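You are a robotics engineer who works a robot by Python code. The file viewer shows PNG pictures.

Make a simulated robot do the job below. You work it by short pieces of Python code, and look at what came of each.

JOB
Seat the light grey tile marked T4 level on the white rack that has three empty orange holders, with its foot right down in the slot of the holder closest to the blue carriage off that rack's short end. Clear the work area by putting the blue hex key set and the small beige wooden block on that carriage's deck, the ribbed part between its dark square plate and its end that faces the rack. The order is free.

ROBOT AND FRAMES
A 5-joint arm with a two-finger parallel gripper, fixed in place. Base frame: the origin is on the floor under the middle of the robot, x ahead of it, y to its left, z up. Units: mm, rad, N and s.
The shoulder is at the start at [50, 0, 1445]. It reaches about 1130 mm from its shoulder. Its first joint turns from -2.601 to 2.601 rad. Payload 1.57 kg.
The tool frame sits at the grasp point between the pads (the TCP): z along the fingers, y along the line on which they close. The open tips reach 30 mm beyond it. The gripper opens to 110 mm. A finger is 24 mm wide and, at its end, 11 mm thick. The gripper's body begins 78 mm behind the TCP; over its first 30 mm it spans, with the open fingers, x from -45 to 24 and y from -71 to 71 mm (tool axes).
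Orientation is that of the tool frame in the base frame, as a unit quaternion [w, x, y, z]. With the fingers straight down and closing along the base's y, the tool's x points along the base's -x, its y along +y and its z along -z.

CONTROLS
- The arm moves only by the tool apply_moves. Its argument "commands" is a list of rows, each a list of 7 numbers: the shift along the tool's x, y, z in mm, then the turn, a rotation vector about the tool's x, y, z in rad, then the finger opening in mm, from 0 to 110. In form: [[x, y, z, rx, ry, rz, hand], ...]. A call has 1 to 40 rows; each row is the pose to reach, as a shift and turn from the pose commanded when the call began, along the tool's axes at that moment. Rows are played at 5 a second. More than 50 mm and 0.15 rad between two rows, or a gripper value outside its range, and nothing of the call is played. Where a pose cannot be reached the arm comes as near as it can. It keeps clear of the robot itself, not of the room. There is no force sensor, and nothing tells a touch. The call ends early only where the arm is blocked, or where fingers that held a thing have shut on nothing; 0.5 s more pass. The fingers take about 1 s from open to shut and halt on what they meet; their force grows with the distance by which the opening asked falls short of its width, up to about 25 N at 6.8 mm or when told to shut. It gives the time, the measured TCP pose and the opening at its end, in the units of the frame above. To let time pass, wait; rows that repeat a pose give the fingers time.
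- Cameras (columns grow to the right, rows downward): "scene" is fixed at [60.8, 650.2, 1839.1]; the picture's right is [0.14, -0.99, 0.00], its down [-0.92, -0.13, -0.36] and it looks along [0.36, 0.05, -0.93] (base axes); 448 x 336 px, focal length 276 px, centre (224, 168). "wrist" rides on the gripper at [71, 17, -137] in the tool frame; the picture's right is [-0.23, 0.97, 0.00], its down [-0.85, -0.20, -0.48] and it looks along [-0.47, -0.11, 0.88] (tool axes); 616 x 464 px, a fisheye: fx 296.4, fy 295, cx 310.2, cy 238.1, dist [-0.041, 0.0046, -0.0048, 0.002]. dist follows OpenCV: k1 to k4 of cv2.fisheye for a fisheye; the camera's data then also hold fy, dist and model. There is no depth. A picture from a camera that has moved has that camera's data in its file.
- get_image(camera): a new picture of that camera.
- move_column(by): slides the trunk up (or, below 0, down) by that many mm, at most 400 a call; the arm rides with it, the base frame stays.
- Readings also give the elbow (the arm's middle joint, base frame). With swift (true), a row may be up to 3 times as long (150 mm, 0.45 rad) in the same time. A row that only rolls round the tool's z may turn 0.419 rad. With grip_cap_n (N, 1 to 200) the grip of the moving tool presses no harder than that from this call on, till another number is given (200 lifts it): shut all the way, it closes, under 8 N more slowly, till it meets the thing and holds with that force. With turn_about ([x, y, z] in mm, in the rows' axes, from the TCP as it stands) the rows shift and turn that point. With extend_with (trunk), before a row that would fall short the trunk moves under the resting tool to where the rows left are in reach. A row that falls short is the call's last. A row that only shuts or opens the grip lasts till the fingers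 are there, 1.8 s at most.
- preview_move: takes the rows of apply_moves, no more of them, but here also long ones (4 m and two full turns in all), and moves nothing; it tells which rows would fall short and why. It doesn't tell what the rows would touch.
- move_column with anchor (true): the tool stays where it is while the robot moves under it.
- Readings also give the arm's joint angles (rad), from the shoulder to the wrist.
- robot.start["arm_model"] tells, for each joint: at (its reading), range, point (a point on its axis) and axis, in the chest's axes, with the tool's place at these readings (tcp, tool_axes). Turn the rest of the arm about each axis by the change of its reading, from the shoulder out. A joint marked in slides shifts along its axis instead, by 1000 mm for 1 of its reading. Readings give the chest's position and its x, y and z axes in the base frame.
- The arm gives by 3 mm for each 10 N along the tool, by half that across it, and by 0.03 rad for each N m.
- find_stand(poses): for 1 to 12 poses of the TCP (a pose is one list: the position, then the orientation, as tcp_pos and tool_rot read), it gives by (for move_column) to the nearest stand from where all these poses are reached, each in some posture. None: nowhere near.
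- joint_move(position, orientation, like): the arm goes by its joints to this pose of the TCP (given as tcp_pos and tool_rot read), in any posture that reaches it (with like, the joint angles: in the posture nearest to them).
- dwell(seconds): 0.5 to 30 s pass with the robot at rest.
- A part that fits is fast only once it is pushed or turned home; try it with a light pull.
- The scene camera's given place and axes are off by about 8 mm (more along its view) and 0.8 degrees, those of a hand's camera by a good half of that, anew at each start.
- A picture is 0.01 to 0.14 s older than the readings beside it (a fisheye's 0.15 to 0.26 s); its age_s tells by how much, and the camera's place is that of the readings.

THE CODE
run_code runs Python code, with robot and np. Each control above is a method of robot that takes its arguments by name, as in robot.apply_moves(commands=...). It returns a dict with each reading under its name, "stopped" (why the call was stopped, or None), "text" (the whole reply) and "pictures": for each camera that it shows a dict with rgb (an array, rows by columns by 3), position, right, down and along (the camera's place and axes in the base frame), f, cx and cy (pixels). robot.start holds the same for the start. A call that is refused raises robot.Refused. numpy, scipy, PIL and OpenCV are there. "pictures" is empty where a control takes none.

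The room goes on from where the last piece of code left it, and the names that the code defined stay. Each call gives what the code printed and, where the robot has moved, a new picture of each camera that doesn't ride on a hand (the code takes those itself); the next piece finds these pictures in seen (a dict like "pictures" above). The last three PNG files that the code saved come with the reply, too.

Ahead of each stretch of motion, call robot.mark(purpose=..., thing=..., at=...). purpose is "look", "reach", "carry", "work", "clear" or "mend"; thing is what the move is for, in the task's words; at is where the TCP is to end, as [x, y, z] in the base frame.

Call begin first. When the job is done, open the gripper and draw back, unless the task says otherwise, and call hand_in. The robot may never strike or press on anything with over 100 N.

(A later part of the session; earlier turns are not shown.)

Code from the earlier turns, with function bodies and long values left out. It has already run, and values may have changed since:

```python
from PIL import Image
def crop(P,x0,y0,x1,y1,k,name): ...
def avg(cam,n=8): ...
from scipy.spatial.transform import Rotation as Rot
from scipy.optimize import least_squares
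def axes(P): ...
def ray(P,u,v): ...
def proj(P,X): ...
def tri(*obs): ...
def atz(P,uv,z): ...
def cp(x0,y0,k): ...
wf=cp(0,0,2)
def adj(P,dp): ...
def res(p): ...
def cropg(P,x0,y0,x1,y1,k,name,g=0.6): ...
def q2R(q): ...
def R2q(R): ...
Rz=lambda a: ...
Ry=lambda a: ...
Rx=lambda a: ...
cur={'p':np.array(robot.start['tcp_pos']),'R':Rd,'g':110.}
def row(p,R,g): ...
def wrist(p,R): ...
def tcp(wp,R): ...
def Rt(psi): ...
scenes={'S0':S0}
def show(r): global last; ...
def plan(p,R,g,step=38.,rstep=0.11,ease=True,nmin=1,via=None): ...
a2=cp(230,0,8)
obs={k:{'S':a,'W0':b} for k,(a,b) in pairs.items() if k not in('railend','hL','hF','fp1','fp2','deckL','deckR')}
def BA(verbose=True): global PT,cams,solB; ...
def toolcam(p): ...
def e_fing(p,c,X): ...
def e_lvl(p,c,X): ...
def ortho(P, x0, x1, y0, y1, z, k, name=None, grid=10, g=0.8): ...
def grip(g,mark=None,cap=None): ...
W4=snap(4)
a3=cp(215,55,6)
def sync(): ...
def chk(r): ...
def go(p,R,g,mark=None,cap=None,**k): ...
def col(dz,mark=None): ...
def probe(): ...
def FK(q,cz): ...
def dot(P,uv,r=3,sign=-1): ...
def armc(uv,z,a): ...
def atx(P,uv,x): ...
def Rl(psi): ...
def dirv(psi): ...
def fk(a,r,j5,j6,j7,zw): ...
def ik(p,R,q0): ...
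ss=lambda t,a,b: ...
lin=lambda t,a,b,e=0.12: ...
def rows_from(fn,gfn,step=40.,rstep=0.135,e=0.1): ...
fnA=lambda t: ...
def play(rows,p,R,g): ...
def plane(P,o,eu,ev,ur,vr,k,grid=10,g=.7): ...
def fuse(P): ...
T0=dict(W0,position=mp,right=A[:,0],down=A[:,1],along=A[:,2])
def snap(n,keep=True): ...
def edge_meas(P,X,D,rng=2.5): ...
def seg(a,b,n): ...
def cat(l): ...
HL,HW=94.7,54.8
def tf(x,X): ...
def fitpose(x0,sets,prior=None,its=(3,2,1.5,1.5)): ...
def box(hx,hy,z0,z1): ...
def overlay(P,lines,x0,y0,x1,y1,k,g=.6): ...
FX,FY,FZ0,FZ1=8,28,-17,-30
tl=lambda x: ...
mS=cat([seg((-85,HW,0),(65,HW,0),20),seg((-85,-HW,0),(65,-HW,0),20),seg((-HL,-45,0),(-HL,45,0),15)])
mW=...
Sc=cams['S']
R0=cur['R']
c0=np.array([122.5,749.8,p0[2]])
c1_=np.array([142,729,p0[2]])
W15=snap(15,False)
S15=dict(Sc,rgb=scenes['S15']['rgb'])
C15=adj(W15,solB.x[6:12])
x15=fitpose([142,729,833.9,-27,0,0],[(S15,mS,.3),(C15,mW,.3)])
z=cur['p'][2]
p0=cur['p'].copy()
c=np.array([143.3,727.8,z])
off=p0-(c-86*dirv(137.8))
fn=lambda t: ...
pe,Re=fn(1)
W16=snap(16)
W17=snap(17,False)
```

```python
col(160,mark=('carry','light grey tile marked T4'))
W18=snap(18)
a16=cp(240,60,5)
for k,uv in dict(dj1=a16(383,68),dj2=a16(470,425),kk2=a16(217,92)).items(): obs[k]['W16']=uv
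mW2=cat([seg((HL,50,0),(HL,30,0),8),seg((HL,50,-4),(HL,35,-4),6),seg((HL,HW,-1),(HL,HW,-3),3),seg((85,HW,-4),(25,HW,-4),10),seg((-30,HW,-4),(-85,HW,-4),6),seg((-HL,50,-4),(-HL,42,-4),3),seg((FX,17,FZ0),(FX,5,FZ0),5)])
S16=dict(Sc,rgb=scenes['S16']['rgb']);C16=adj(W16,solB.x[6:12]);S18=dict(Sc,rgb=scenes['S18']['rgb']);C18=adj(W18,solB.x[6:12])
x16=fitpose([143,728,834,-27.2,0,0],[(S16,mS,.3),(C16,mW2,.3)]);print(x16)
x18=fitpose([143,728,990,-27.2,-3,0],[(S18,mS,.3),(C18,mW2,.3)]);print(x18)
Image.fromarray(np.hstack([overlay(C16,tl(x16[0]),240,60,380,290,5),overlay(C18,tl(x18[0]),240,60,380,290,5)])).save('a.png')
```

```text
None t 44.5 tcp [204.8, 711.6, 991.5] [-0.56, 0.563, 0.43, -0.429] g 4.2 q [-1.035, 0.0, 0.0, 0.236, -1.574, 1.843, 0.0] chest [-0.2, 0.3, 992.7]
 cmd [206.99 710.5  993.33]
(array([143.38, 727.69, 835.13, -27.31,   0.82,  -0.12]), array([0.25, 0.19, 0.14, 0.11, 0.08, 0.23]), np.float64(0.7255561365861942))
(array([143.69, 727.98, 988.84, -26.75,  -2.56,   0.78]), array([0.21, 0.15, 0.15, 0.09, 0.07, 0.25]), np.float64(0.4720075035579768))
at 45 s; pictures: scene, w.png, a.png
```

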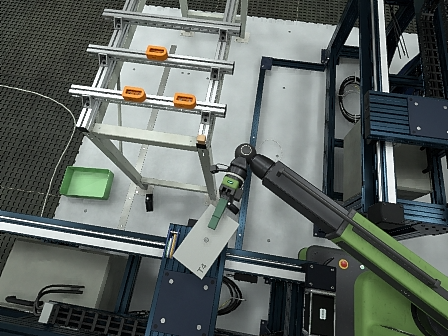

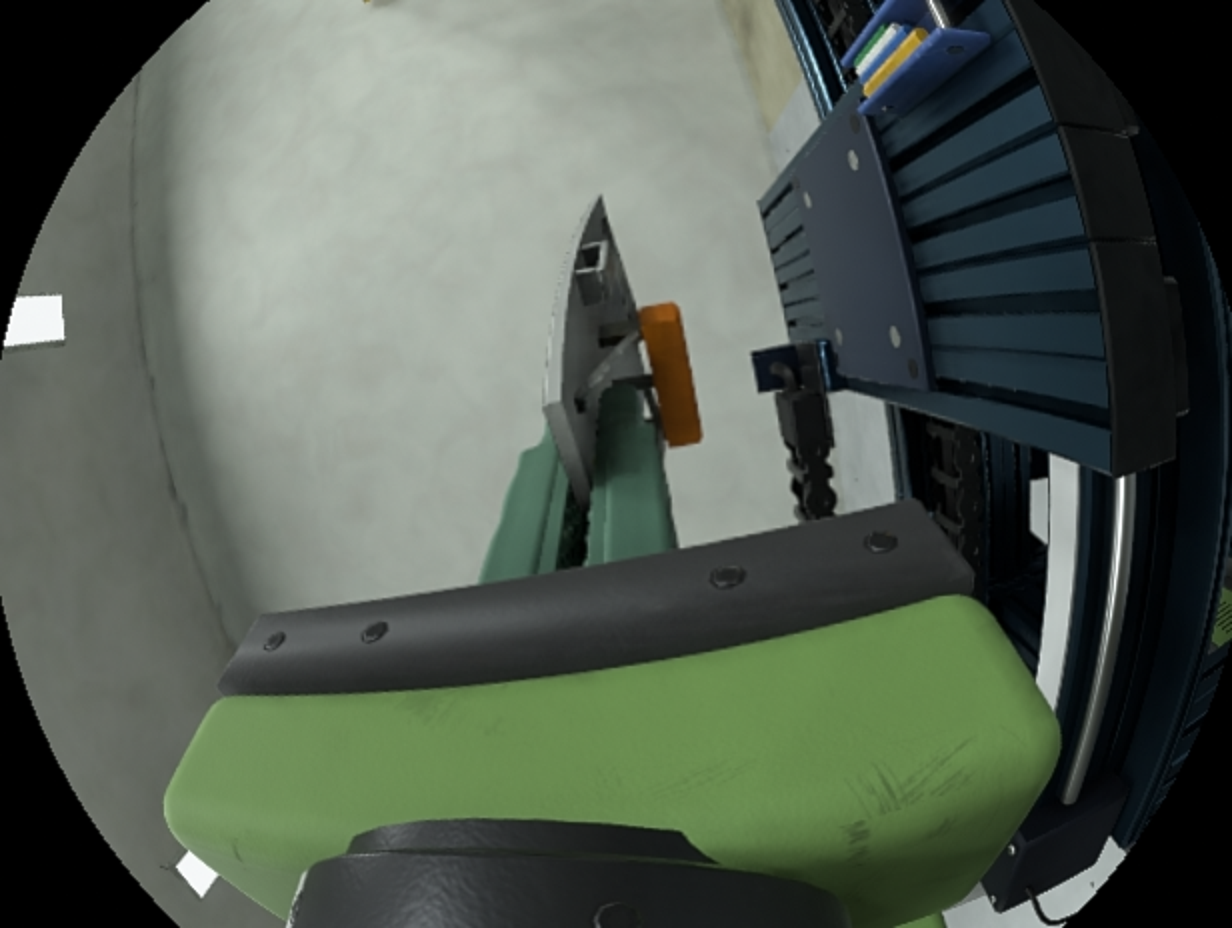

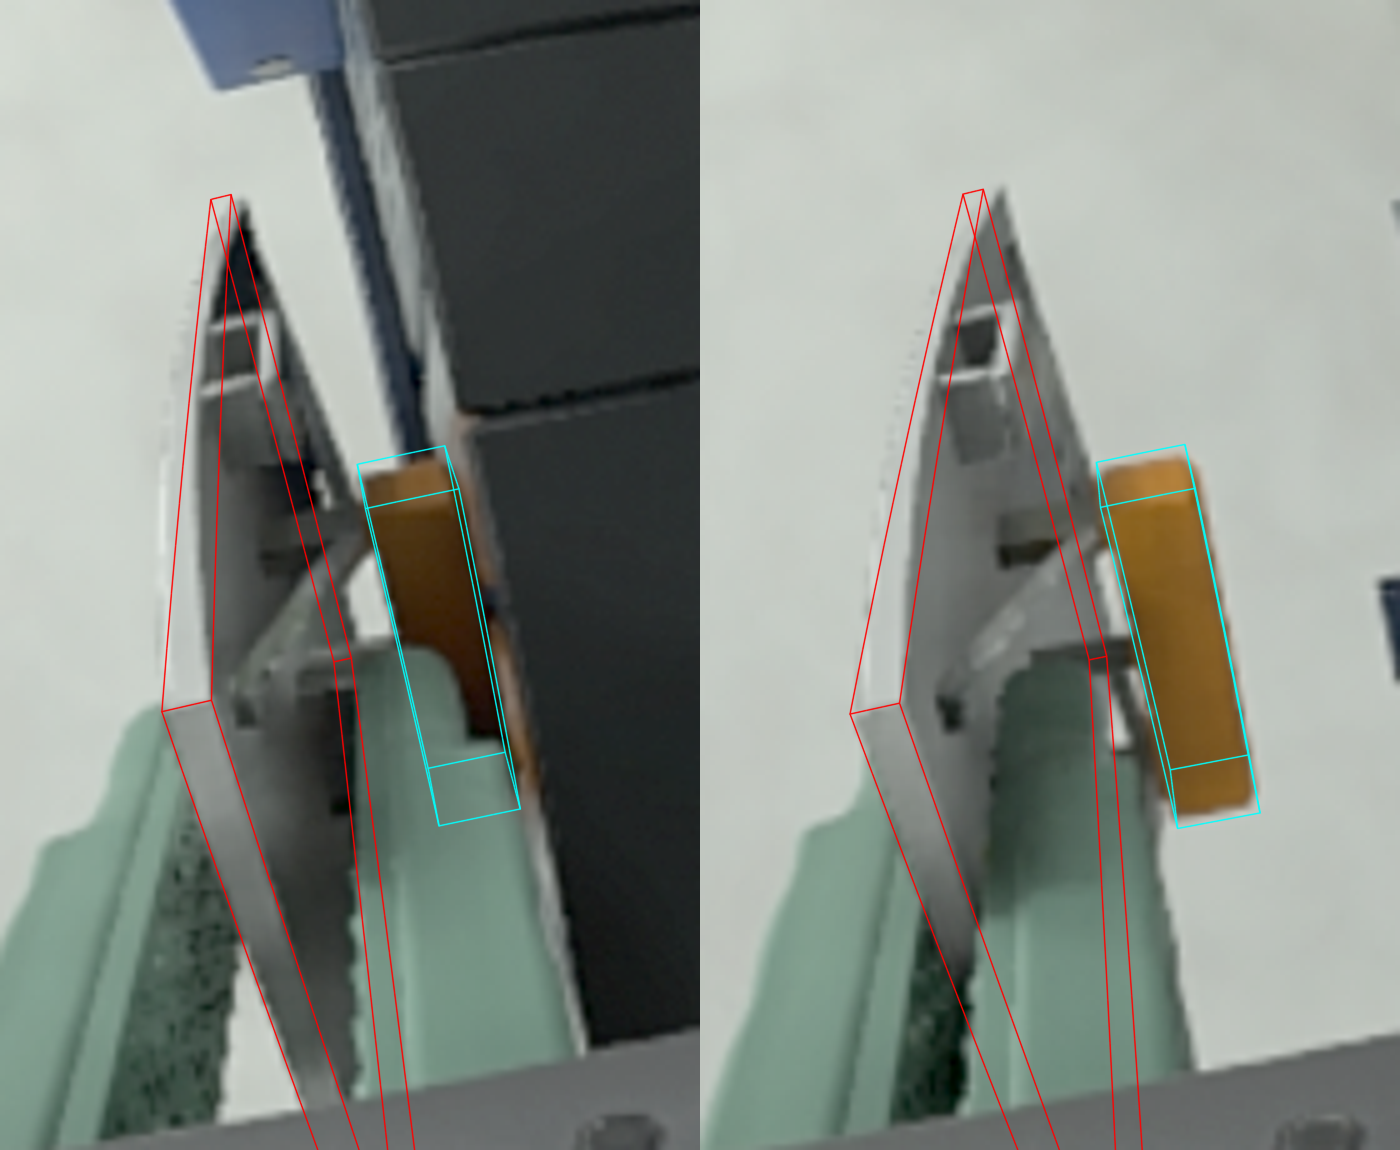

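```python
def arch(S_,h):
    X,D=S_; X=X.copy();D=D.copy(); m=X[:,2]>-5; X[m,2]+=h*(1-(X[m,0]/HL)**2); D[m,2]+=-2*h*X[m,0]/HL**2*D[m,0]; return X,D
FX,FY=8.3,27.3
mW2=cat([seg((HL,50,0),(HL,30,0),8),seg((HL,50,-4),(HL,35,-4),6),seg((HL,HW,-1),(HL,HW,-3),3),seg((85,HW,-4),(25,HW,-4),10),seg((-30,HW,-4),(-75,HW,-4),6),seg((-HL,50,-4),(-HL,42,-4),4),seg((FX,17,FZ0),(FX,5,FZ0),5)])
for h in (2,3,3.5,4,4.5,5):
    print(h,fitpose([143.3,727.8,834,-27.2,0,0],[(S16,arch(mS,h),.3),(C16,arch(mW2,h),.3)])[::2],fitpose([143,728,987.5,-27.2,-3.5,0.5],[(S18,arch(mS,h),.3),(C18,arch(mW2,h),.3)])[::2])
cropg(W18,385,0,600,250,5,'a.png',.6)
cropg(W4,390,85,540,195,8,'b.png',.8)
```

```text
2 (array([143.24, 727.84, 832.98, -27.38,   0.07,   1.25]), np.float64(0.45668110824032043)) (array([143.63, 727.82, 988.84, -26.69,  -2.33,   1.32]), np.float64(0.43617485282052876))
3 (array([143.24, 727.67, 833.12, -27.3 ,   0.04,   0.95]), np.float64(0.42358338365967024)) (array([143.53, 727.77, 988.92, -26.64,  -2.75,   0.23]), np.float64(0.43607423869343714))
3.5 (array([143.21, 727.54, 833.21, -27.24,   0.01,   0.76]), np.float64(0.4312065390081264)) (array([143.41, 727.82, 988.84, -26.61,  -3.26,  -0.62]), np.float64(0.5121151252346681))
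4 (array([143.11, 727.44, 833.78, -27.17,   0.02,  -0.  ]), np.float64(0.44407024264717654)) (array([143.34, 727.94, 988.9 , -26.68,  -3.54,  -1.2 ]), np.float64(0.44019837021399133))
4.5 (array([143.1 , 727.19, 835.31, -27.01,   0.03,  -1.86]), np.float64(0.43679555377434476)) (array([143.3 , 727.92, 988.89, -26.68,  -3.62,  -1.51]), np.float64(0.4241656008084515))
5 (array([143.05, 727.08, 835.5 , -26.94,  -0.01,  -2.35]), np.float64(0.4294180913609745)) (array([143.27, 727.84, 989.01, -26.65,  -3.64,  -1.88]), np.float64(0.44171275402781285))
at 45 s; pictures: a.png, b.png
```

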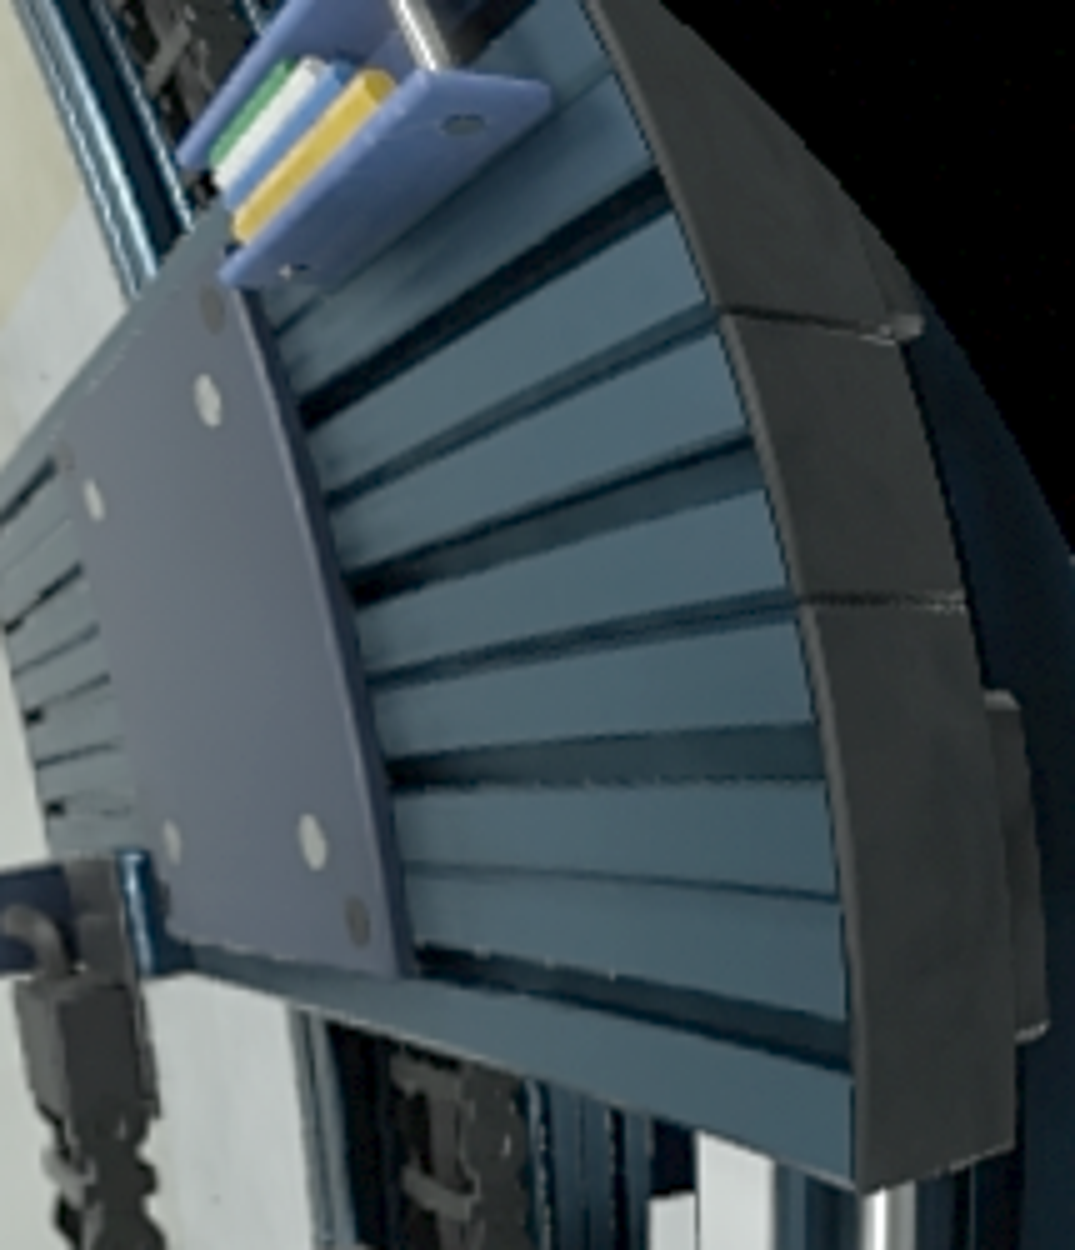

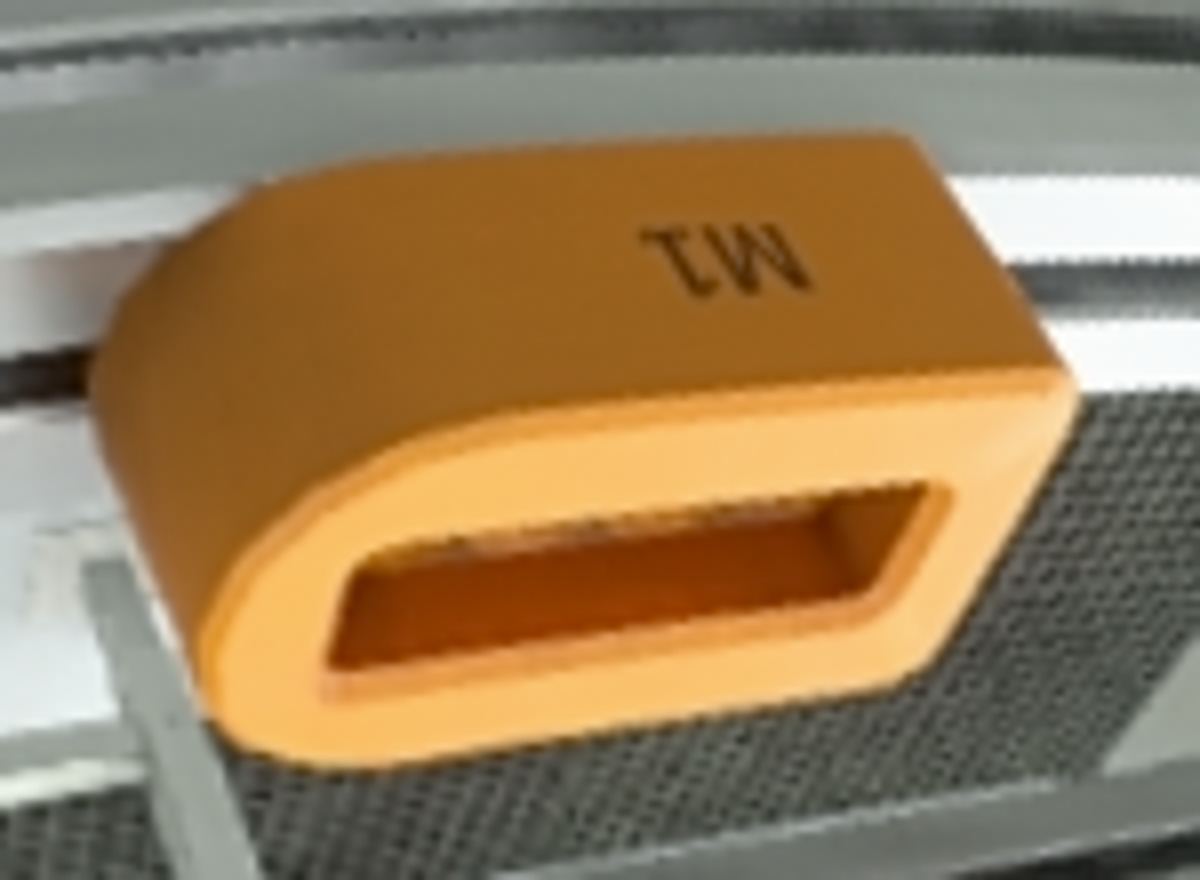

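```python
a18=cp(385,0,5); b4=cp(390,85,8)
for k,uv in dict(bolt2=a18(208,399),bolt1=a18(313,841),bolt3=a18(93,498),bolt4=a18(171,841),dk=a18(211,307),kk2=a18(218,274),dj1=a18(725,313),dj2=a18(805,601)).items(): obs[k]['W18']=uv
for k,uv in dict(M1=b4(731,260),floor2=dot(W4,wf(372,82),4),wdot=dot(W4,wf(481,99),2,1),br1=wf(654,134),M2=wf(1051,430)).items(): obs[k]['W4']=uv
BA(False); Sc=cams['S']; print({k:PT[k] for k in('hs0','hs1','M1','barend')})
S18=dict(Sc,rgb=scenes['S18']['rgb'])
for FZ1 in (-30,-30.5,-31):
    mW3=cat([mW2,seg((FX-1,22,FZ1),(FX-1,-22,FZ1),16)])
    print(FZ1,fitpose([143,728,988.5,-26.8,-3.2,0],[(S18,arch(mS,4),.3),(cams['W18'],arch(mW3,4),.3)],its=(2,1.5,1.2,1.2)))
# holder: params x,y,ztop,yaw, outer half width, +y end, slot hx, hy, chamfer, depth, height
def hmodel(p):
    x,y,z,yaw,ow,oe,sx,sy,ch,dp,H=p
    d=dict(farout=seg((ow-1.5,-12,0),(ow-1.5,30,0),8),nearbot=seg((-ow,-12,-H),(-ow,32,-H),8),neartop=seg((-ow,-10,-1.5),(-ow,32,-1.5),8),
      slotnear=seg((-sx-ch,-22,0),(-sx-ch,24,0),10),slotfar=seg((sx,-20,-ch),(sx,22,-ch),10),slotend=seg((-3,sy,-ch),(5,sy,-ch),5),slotend2=seg((-4,-sy-ch,0),(5,-sy-ch,0),5),floor=seg((sx,-15,-dp),(sx,20,-dp),8),outend=seg((-14,oe,-1.5),(14,oe,-1.5),6))
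    xx=np.array([x,y,z,yaw,0,0]); return {k:(tf(xx,X),Rz(yaw).apply(D)) for k,(X,D) in d.items()}
hp=np.array([*PT['hs0'][:2],957,0,24,41,9.3,28.7,2,11,31.5])
use={'W2':['farout','nearbot','neartop','slotnear','slotfar','slotend','floor','outend'],'W4':['farout','nearbot','neartop','slotnear','slotfar','slotend','slotend2','outend'],'W3':['farout','nearbot','neartop','slotnear','slotfar','slotend','slotend2','outend'],'W1':['slotfar','floor']}
hp0=hp.copy()
for rng in (3,2,1.5,1.2):
    M=[];hm=hmodel(hp)
    for v,ks in use.items():
        for k in ks: m,n,w=edge_meas(cams[v],*hm[k],rng); M.append((v,k,m,n,np.clip(w/10,0,1)/.3))
    def f(p):
        hm=hmodel(p); return np.concatenate([((proj(cams[v],hm[k][0])-m)*n).sum(1)*w for v,k,m,n,w in M]+[(p-hp0)/3])
    s=least_squares(f,hp,loss='cauchy',f_scale=1.5); hp=s.x
print(hp,np.median(np.abs(s.fun)))
hl=[(X,(0,0,255)) for X,D in hmodel(hp).values()]
Image.fromarray(np.vstack([overlay(cams['W2'],hl,360,25,510,125,7,.9),overlay(cams['W4'],hl,390,90,540,190,7,.9)])).save('a.png')
```

```text
cost 95.78626908119611 scene [ -0.36   1.82   7.14  -4.76 -16.   -10.83] mount [ 5.2   4.15 -7.5  15.94  6.84 -2.37] sd [0.42 0.51 0.51 1.29 1.66 1.19]
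{'hs0': array([641.37, 904.54, 947.45]), 'hs1': array([641.89, 885.92, 946.34]), 'M1': array([617.98, 913.79, 943.1 ]), 'barend': array([662.07, 748.97, 926.31])}
-30 (array([142.89, 727.85, 987.71, -26.91,  -3.72,  -0.37]), array([0.21, 0.14, 0.06, 0.08, 0.05, 0.1 ]), np.float64(0.5943992352103596))
-30.5 (array([142.79, 727.83, 988.18, -26.87,  -3.71,  -0.86]), array([0.21, 0.14, 0.08, 0.08, 0.06, 0.11]), np.float64(0.6647502687663346))
-31 (array([142.78, 727.81, 988.57, -26.85,  -3.71,  -1.27]), array([0.22, 0.15, 0.08, 0.09, 0.07, 0.12]), np.float64(0.6601909554682736))
[642.88 906.04 957.71   0.14  24.1   43.27   9.21  29.16   1.95  11.8
  29.98] 0.7088453721783721
at 45 s; pictures: a.png
```

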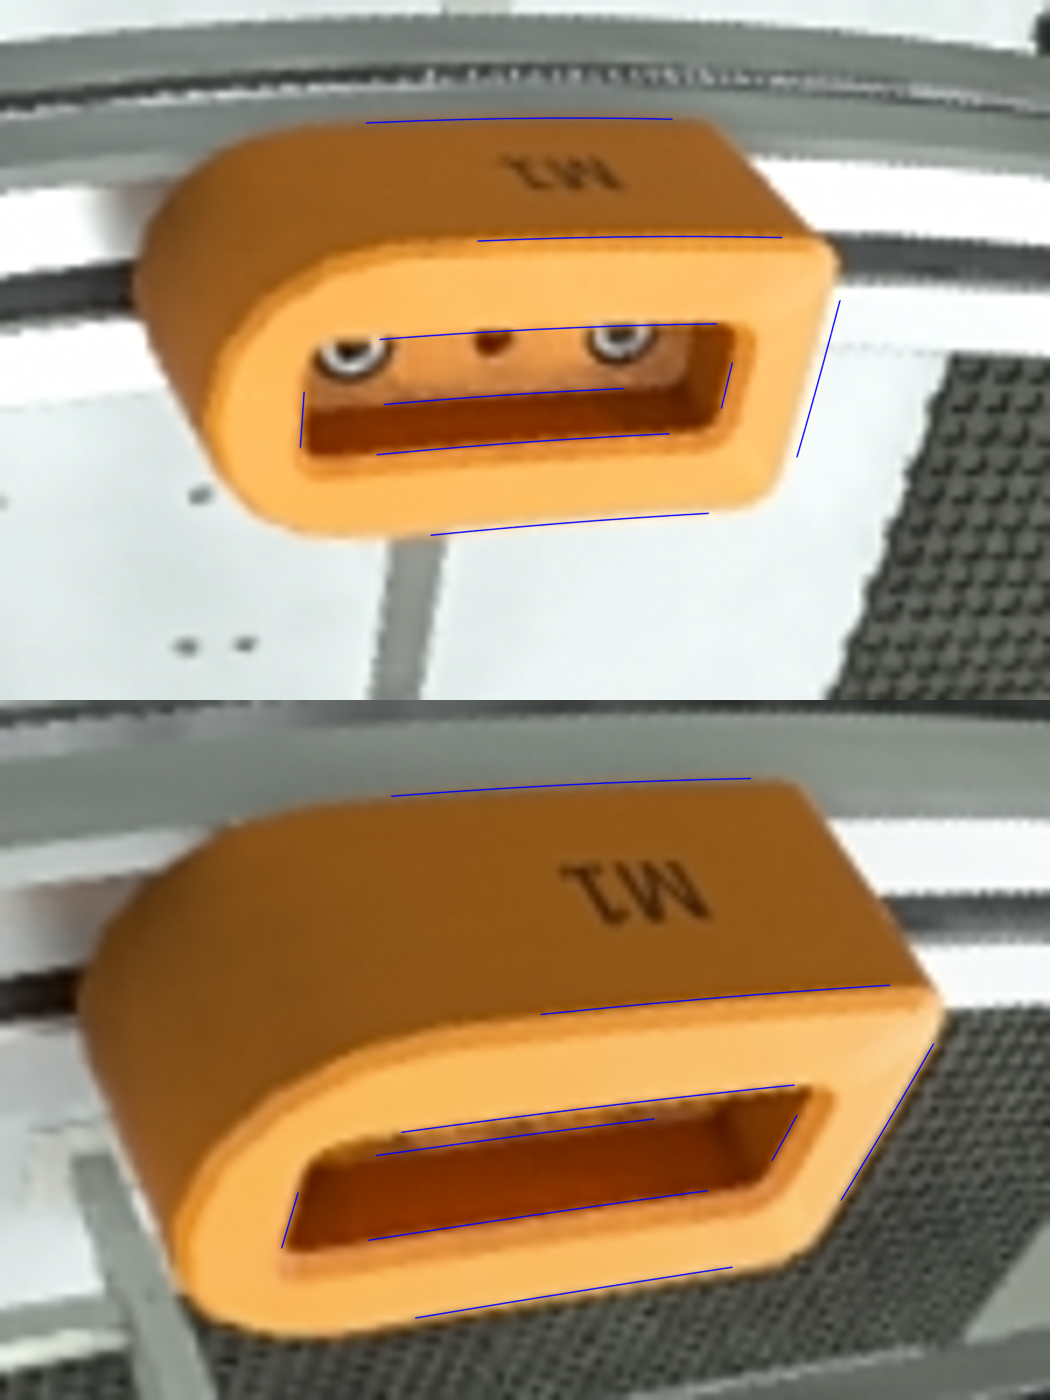

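```python
FZ1=-30
x18=np.array([142.9,727.85,987.7,-26.9,-3.7,-0.3])
Tc=adj(T0,solB.x[6:12])
def toolpose(C):
    R=Rot.from_matrix(axes(C))*Rot.from_matrix(axes(Tc)).inv(); return C['position']-R.apply(Tc['position']),R
ph,Rh=toolpose(cams['W18']); print(ph,cur['p'],(Rh*cur['R'].inv()).as_rotvec()*57.3)
Rtile=Rot.from_euler('ZYX',x18[3:],degrees=True)
tp_=Rh.inv().apply(x18[:3]-ph); tR_=Rh.inv()*Rtile; print('tile in tool',tp_)
Rg=Rz(180)*tR_.inv(); pg=np.array([642.5,905.5,0])-Rg.apply(tp_)
zw=wrist(cur['p'],cur['R'])[2]; qa=ik(cur['p'],cur['R'],[-1.57,1.8,0]); qb=ik(pg,Rg,[-1.57,-1,0]); print(qa,qb)
fnB=lambda t:fk(*(qa+(qb-qa)*np.array([t**1.6,t**2.2,ss(t,.68,.85),t,ss(t,.68,.95)])),zw)
foot=np.vstack(box(FX,FY,FZ0,FZ1))
for t in np.linspace(0,1,21):
    p,R=fnB(t); F=p+R.apply(tp_+tR_.apply(foot)); print(round(t,2),p+R.apply(tp_),'foot zmin %.1f xmax %.1f'%(F[:,2].min(),F[:,0].max()))
rowsB=rows_from(fnB,lambda t:0,step=30,rstep=.1,e=.15); print(len(rowsB),robot.preview_move(commands=rowsB)['text'])
```

```text
[206.74 711.28 991.46] [206.99 710.5  993.33] [-0.09 -0.19  0.26]
tile in tool [-0.45  3.52 65.97]
[  1.03 754.68  -1.57   1.84  -0.  ] [  1.23 892.38  -1.64  -1.02   0.02]
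0.0 [143.21 727.36 989.81] foot zmin 959.2 xmax 164.6
0.05 [156.38 768.82 989.81] foot zmin 959.2 xmax 180.3
0.1 [174.01 808.52 989.81] foot zmin 959.2 xmax 200.0
0.15 [195.97 845.79 989.81] foot zmin 959.2 xmax 223.5
0.2 [221.85 880.08 989.81] foot zmin 959.2 xmax 250.3
0.25 [251.11 910.89 989.81] foot zmin 959.2 xmax 280.0
0.3 [283.13 937.83 989.81] foot zmin 959.2 xmax 312.0
0.35 [317.27 960.6  989.81] foot zmin 959.2 xmax 345.5
0.4 [352.8  978.99 989.81] foot zmin 959.2 xmax 380.0
0.45 [389.02 992.9  989.81] foot zmin 959.2 xmax 417.0
0.5 [ 425.2  1002.31  989.81] foot zmin 959.2 xmax 453.4
0.55 [ 460.6  1007.3   989.81] foot zmin 959.2 xmax 488.5
0.6 [ 494.54 1008.04  989.81] foot zmin 959.2 xmax 521.6
0.65 [ 526.34 1004.78  989.81] foot zmin 959.2 xmax 552.2
0.7 [555.38 997.85 990.03] foot zmin 959.5 xmax 579.6
0.75 [581.08 987.65 992.22] foot zmin 961.5 xmax 603.6
0.8 [602.8  974.68 996.7 ] foot zmin 965.7 xmax 623.2
0.85 [ 620.07  959.45 1001.44] foot zmin 970.5 xmax 638.0
0.9 [ 632.69  942.44 1003.78] foot zmin 973.2 xmax 647.5
0.95 [ 640.24  924.25 1005.84] foot zmin 975.6 xmax 651.9
1.0 [ 642.5   905.5  1007.57] foot zmin 977.6 xmax 650.8
32 every row is in reach
at 45 s; pictures: scene
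```

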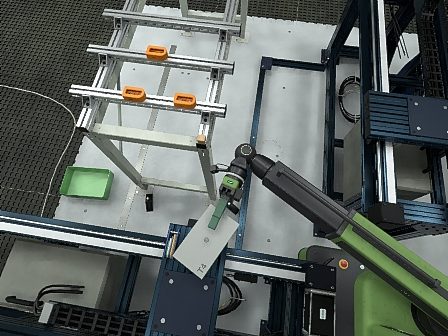

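```python
fnB=lambda t:fk(*(qa+(qb-qa)*np.array([t**1.4,t**2.6,ss(t,.66,.8),t,ss(t,.68,.95)])),zw)
rowsB=rows_from(fnB,lambda t:0,step=30,rstep=.1,e=.15); pe,Re=fnB(1)
robot.mark(purpose='carry',thing='light grey tile marked T4',at=[float(v) for v in pe])
play(rowsB,pe,Re,0)
W19=snap(19); cropg(W19,250,70,470,290,5,'a.png',.7); cropg(scenes['S19'],140,55,240,175,9,'b.png',.9)
```

```text
None t 51.2 tcp [575.3, 893.1, 1005.9] [0.561, -0.54, 0.426, -0.461] g 4.2 q [-1.234, 0.0, 0.0, 0.372, -1.634, -1.019, 0.016] chest [-1.0, -0.6, 993.7]
 cmd [ 577.96  891.39 1007.23] [ 56.12 -53.71  42.7  -46.29]
at 51 s; pictures: scene, w.png, a.png, b.png
```

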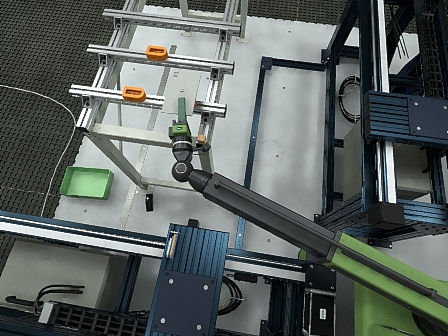

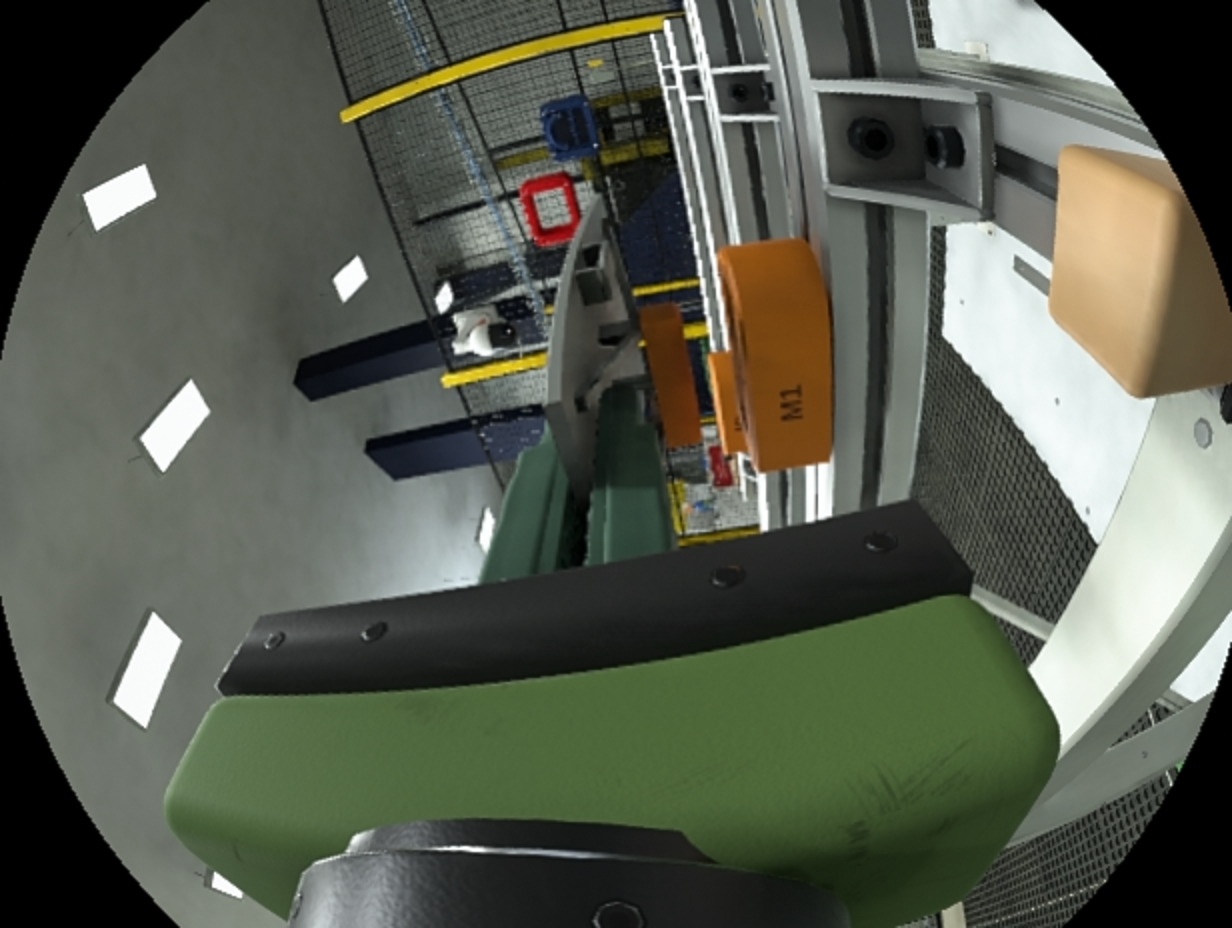

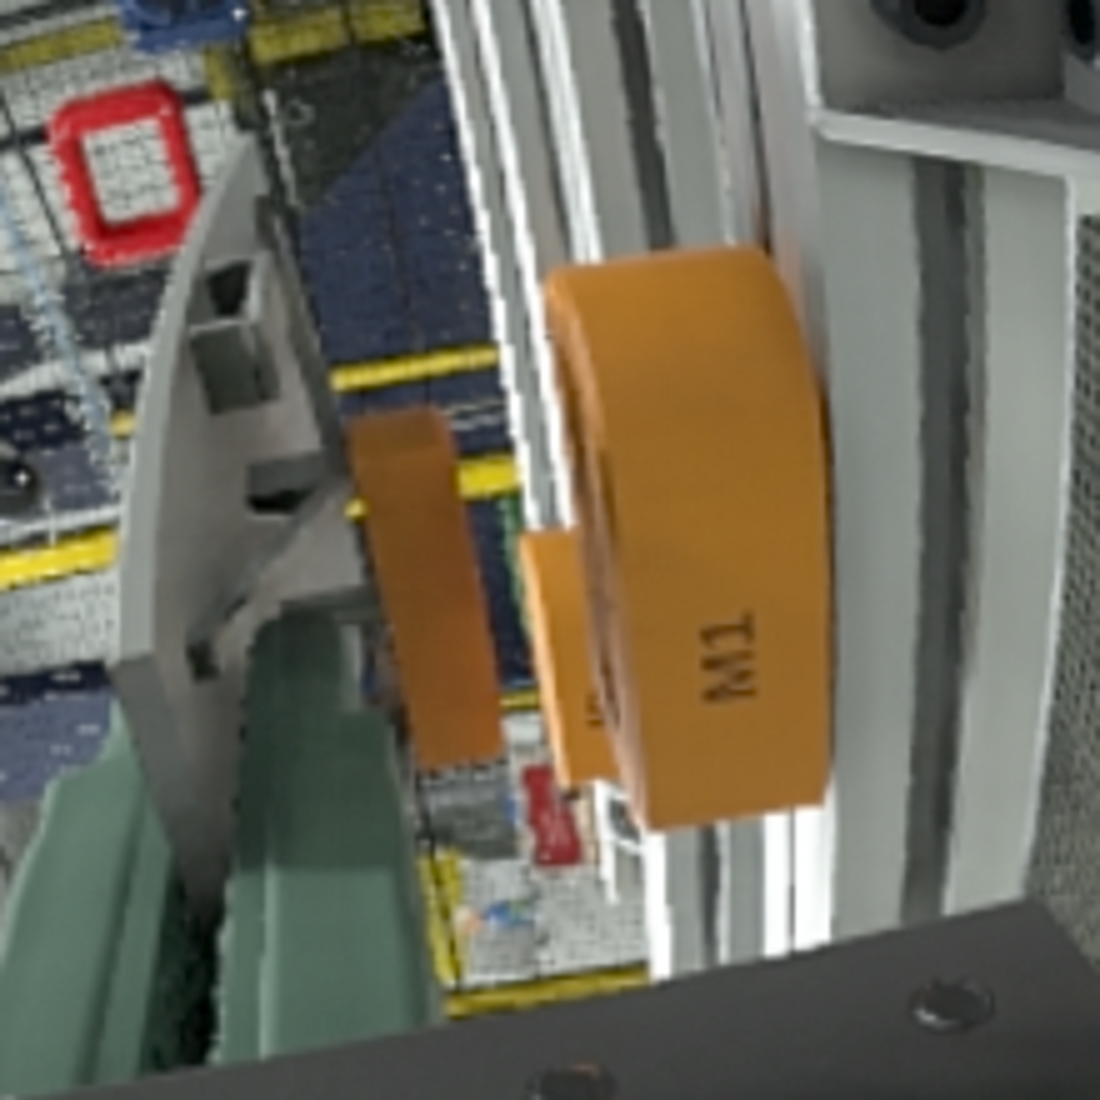

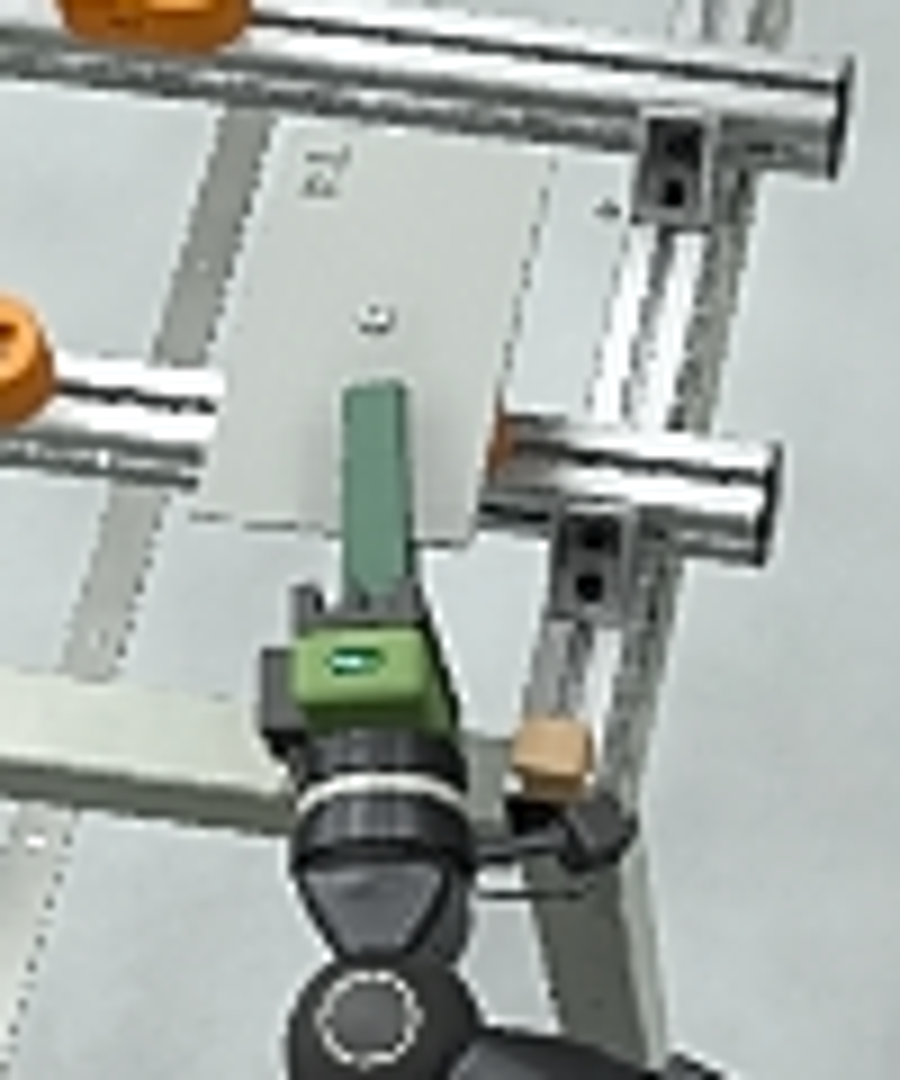

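```python
a19=cp(250,70,5); s19=cp(140,55,9)
C19=adj(W19,solB.x[6:12])
for k in ('floor2','floor12','wdot','br1','brc','M1','floor5','floor8','br2'): print(k,(proj(C19,PT[k])[0]+.5)*2)
obs['M1']['W19']=a19(730,660)
cropg(W19,390,20,616,240,5,'b.png',.8)
def tilepose(C):
    p,R=toolpose(C); return np.r_[p+R.apply(tp_),(R*tR_).as_euler('ZYX',degrees=True)]
x19=tilepose(C19); print('from hand',x19)
def tl(x): return [(tf(x,arch((L_,L_*0),4)[0]),(255,0,0)) for L_ in box(HL,HW,0,-4)]+[(tf(x,L_),(0,255,255)) for L_ in box(FX,FY,FZ0,FZ1)]
S19=dict(Sc,rgb=scenes['S19']['rgb'])
Image.fromarray(np.hstack([overlay(C19,hl+tl(x19),260,90,440,270,5,.7),overlay(S19,tl(x19),150,60,225,135,12,1)])).save('a.png')
Image.fromarray(overlay(Sc,hl,168,86,202,114,30,1)).save('c.png')
```

```text
floor2 [1301.17  -79.76]
floor12 [1289.56  304.41]
wdot [1248.79   18.17]
br1 [934.66 147.97]
brc [832.91 184.88]
M1 [793.57 405.87]
floor5 [1088.93  178.55]
floor8 [1057.27  405.28]
br2 [767.68  94.41]
from hand [ 641.14  908.02 1006.4  -179.66   -0.23    0.08]
at 51 s; pictures: b.png, a.png, c.png
```

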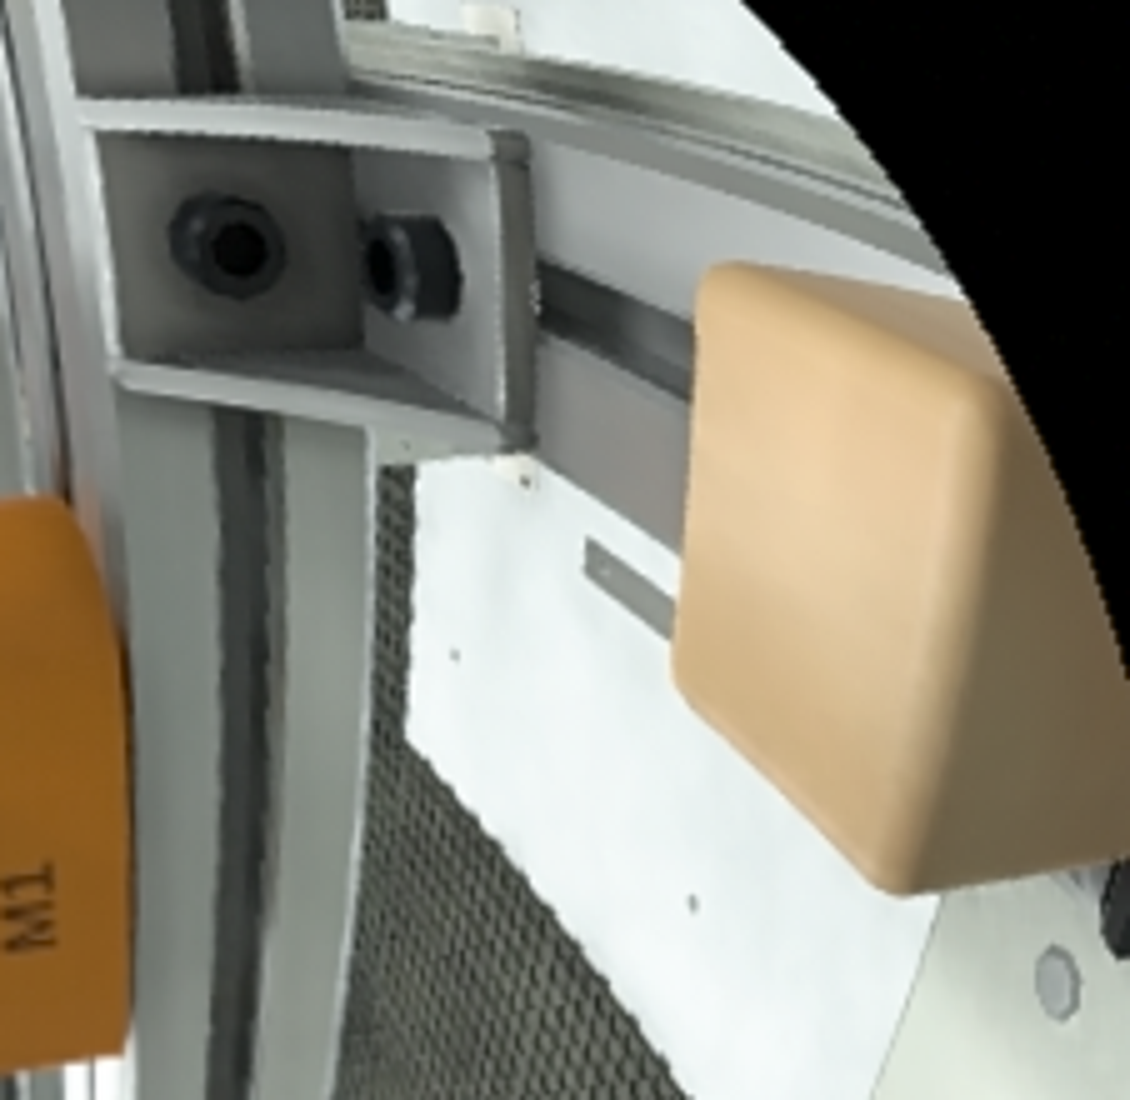

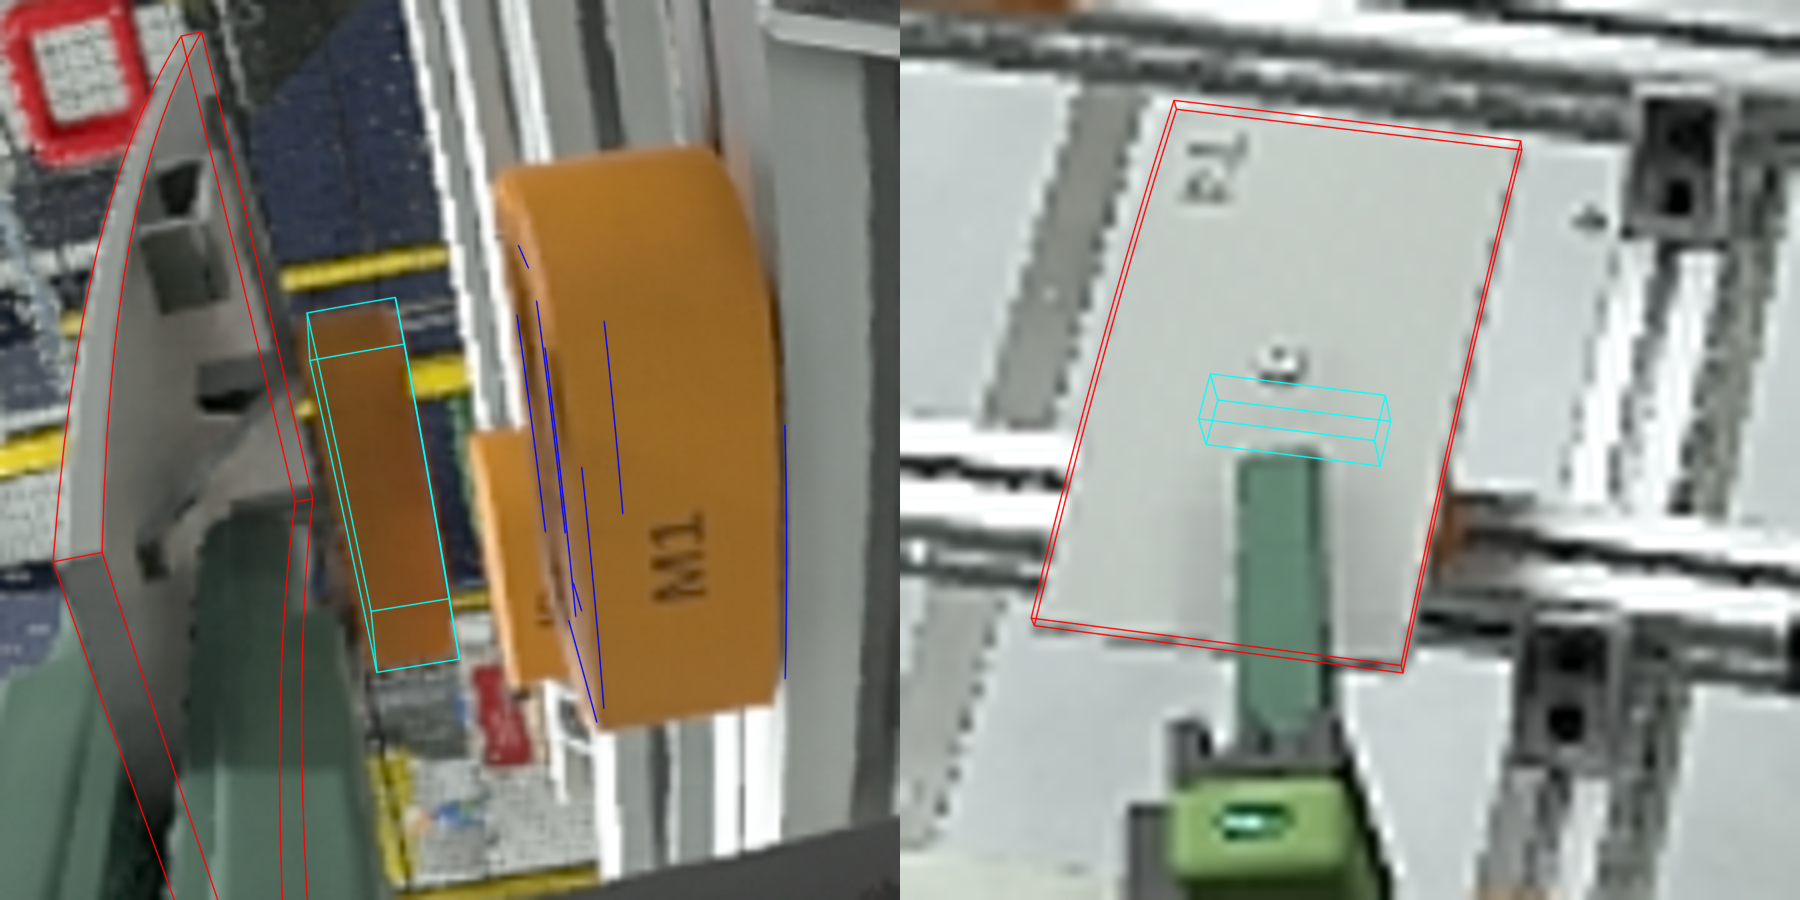

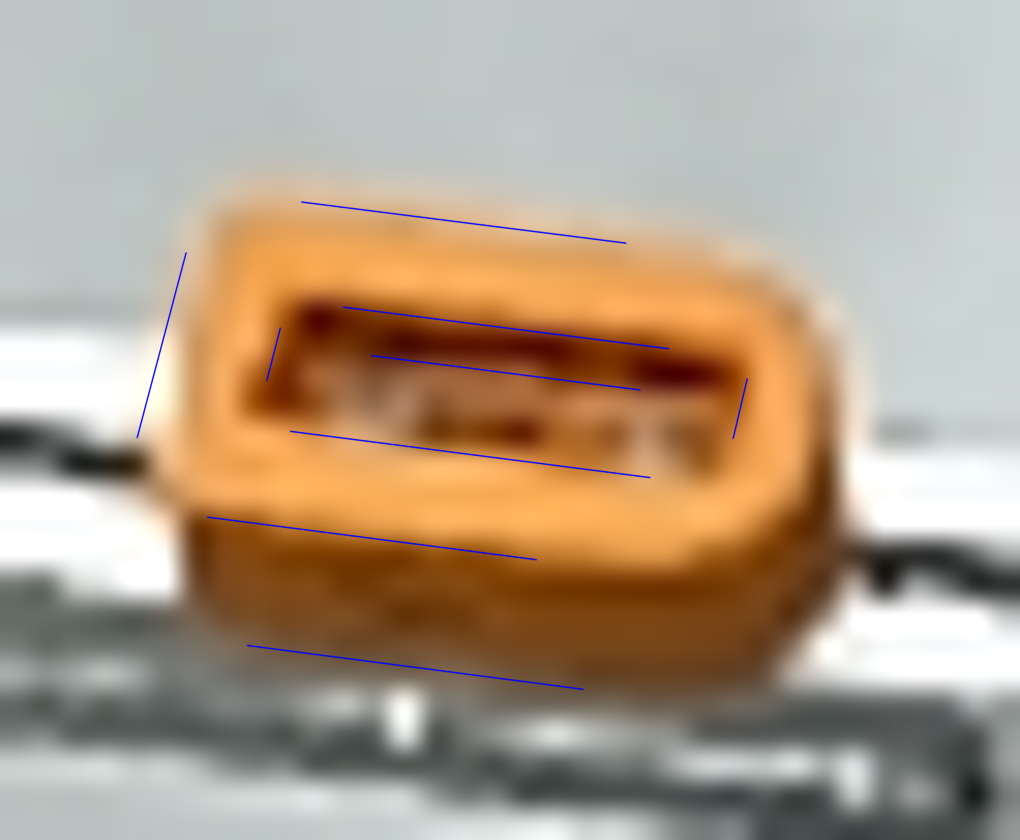

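```python
b19=cp(390,20,5)
obs['br1']['W19']=b19(381,265);obs['brc']['W19']=b19(122,357);obs['floor8']['W19']=dot(W19,b19(692,903))
obs['br3']=dict(W19=b19(236,249),W3=a3(773,415),W2=a2(765,284))
BA(False); Sc=cams['S'];Tc=adj(T0,solB.x[6:12]); print({k:PT[k] for k in('hs0','M1','brc')}, {k:proj(cams['W19'],PT[k])[0]-obs[k]['W19'] for k in obs if 'W19' in obs[k]})
S18=dict(Sc,rgb=scenes['S18']['rgb']);S19=dict(Sc,rgb=avg('scene',16)['rgb'])
mW3=cat([mW2,seg((FX-1,22,FZ1),(FX-1,-22,FZ1),16)])
x18=fitpose(x18,[(S18,arch(mS,4),.3),(cams['W18'],arch(mW3,4),.3)],its=(1.5,1.2,1.2))[0]
ph,Rh=toolpose(cams['W18']); tp_=Rh.inv().apply(x18[:3]-ph); tR_=Rh.inv()*Rot.from_euler('ZYX',x18[3:],degrees=True);print(tp_)
x19=tilepose(cams['W19']);print('hand',x19)
mS2=cat([seg((-85,HW,0),(85,HW,0),20),seg((-85,-HW,0),(85,-HW,0),20),seg((-HL,-45,0),(-HL,45,0),15),seg((HL,-50,-2),(HL,-5,-2),8)])
print('scene',fitpose(x19,[(S19,arch(mS2,4),.3)],prior=np.array([10,10,.1,3,.05,.05]),its=(1.2,1,1))[0])
print('screw',atz(Sc,s19(376,316),x19[2]+8.5))
print('block',[atz(cams['W19'],b19(*uv),917.5) for uv in[(705,260),(672,690),(890,900),(1000,385)]])
Image.fromarray(np.hstack([ortho(cams['W19'],480,560,780,860,917.5,9),ortho(Sc,480,560,780,860,917.5,9)])).save('a.png')
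ph,Rh=toolpose(cams['W19']);print([ph+Rh.apply(v)-[0,0,31] for v in([24,53,-78],[26,58,-100],[26,58,-130])])
```

```text
cost 105.01233499788236 scene [ -1.23   2.18   6.63  -4.45 -15.02 -10.27] mount [ 5.44  4.09 -7.7  15.39  5.66 -1.79] sd [0.35 0.42 0.45 1.13 1.25 1.13]
{'hs0': array([641.36, 904.36, 947.76]), 'M1': array([618.18, 913.78, 943.29]), 'brc': array([618.05, 836.66, 925.56])} {'floor8': array([0.  , 0.26]), 'M1': array([-0.17, -0.04]), 'br1': array([-0.1 , -0.08]), 'brc': array([-0.01,  0.1 ]), 'br3': array([ 0.32, -0.02])}
[-0.51  3.54 66.16]
hand [ 640.97  908.42 1006.07 -179.56   -0.32   -0.13]
scene [ 644.25  906.78 1006.08 -179.39   -0.3    -0.14]
screw [ 639.2   906.58 1014.57]
block [array([520.98, 806.2 , 917.5 ]), array([521.4 , 834.83, 917.5 ]), array([497.65, 834.76, 917.5 ]), array([496.64, 805.67, 917.5 ])]
[array([508.39, 853.3 , 918.38]), array([487.65, 846.59, 912.25]), array([458.39, 840.15, 910.65])]
at 51 s; pictures: a.png
```

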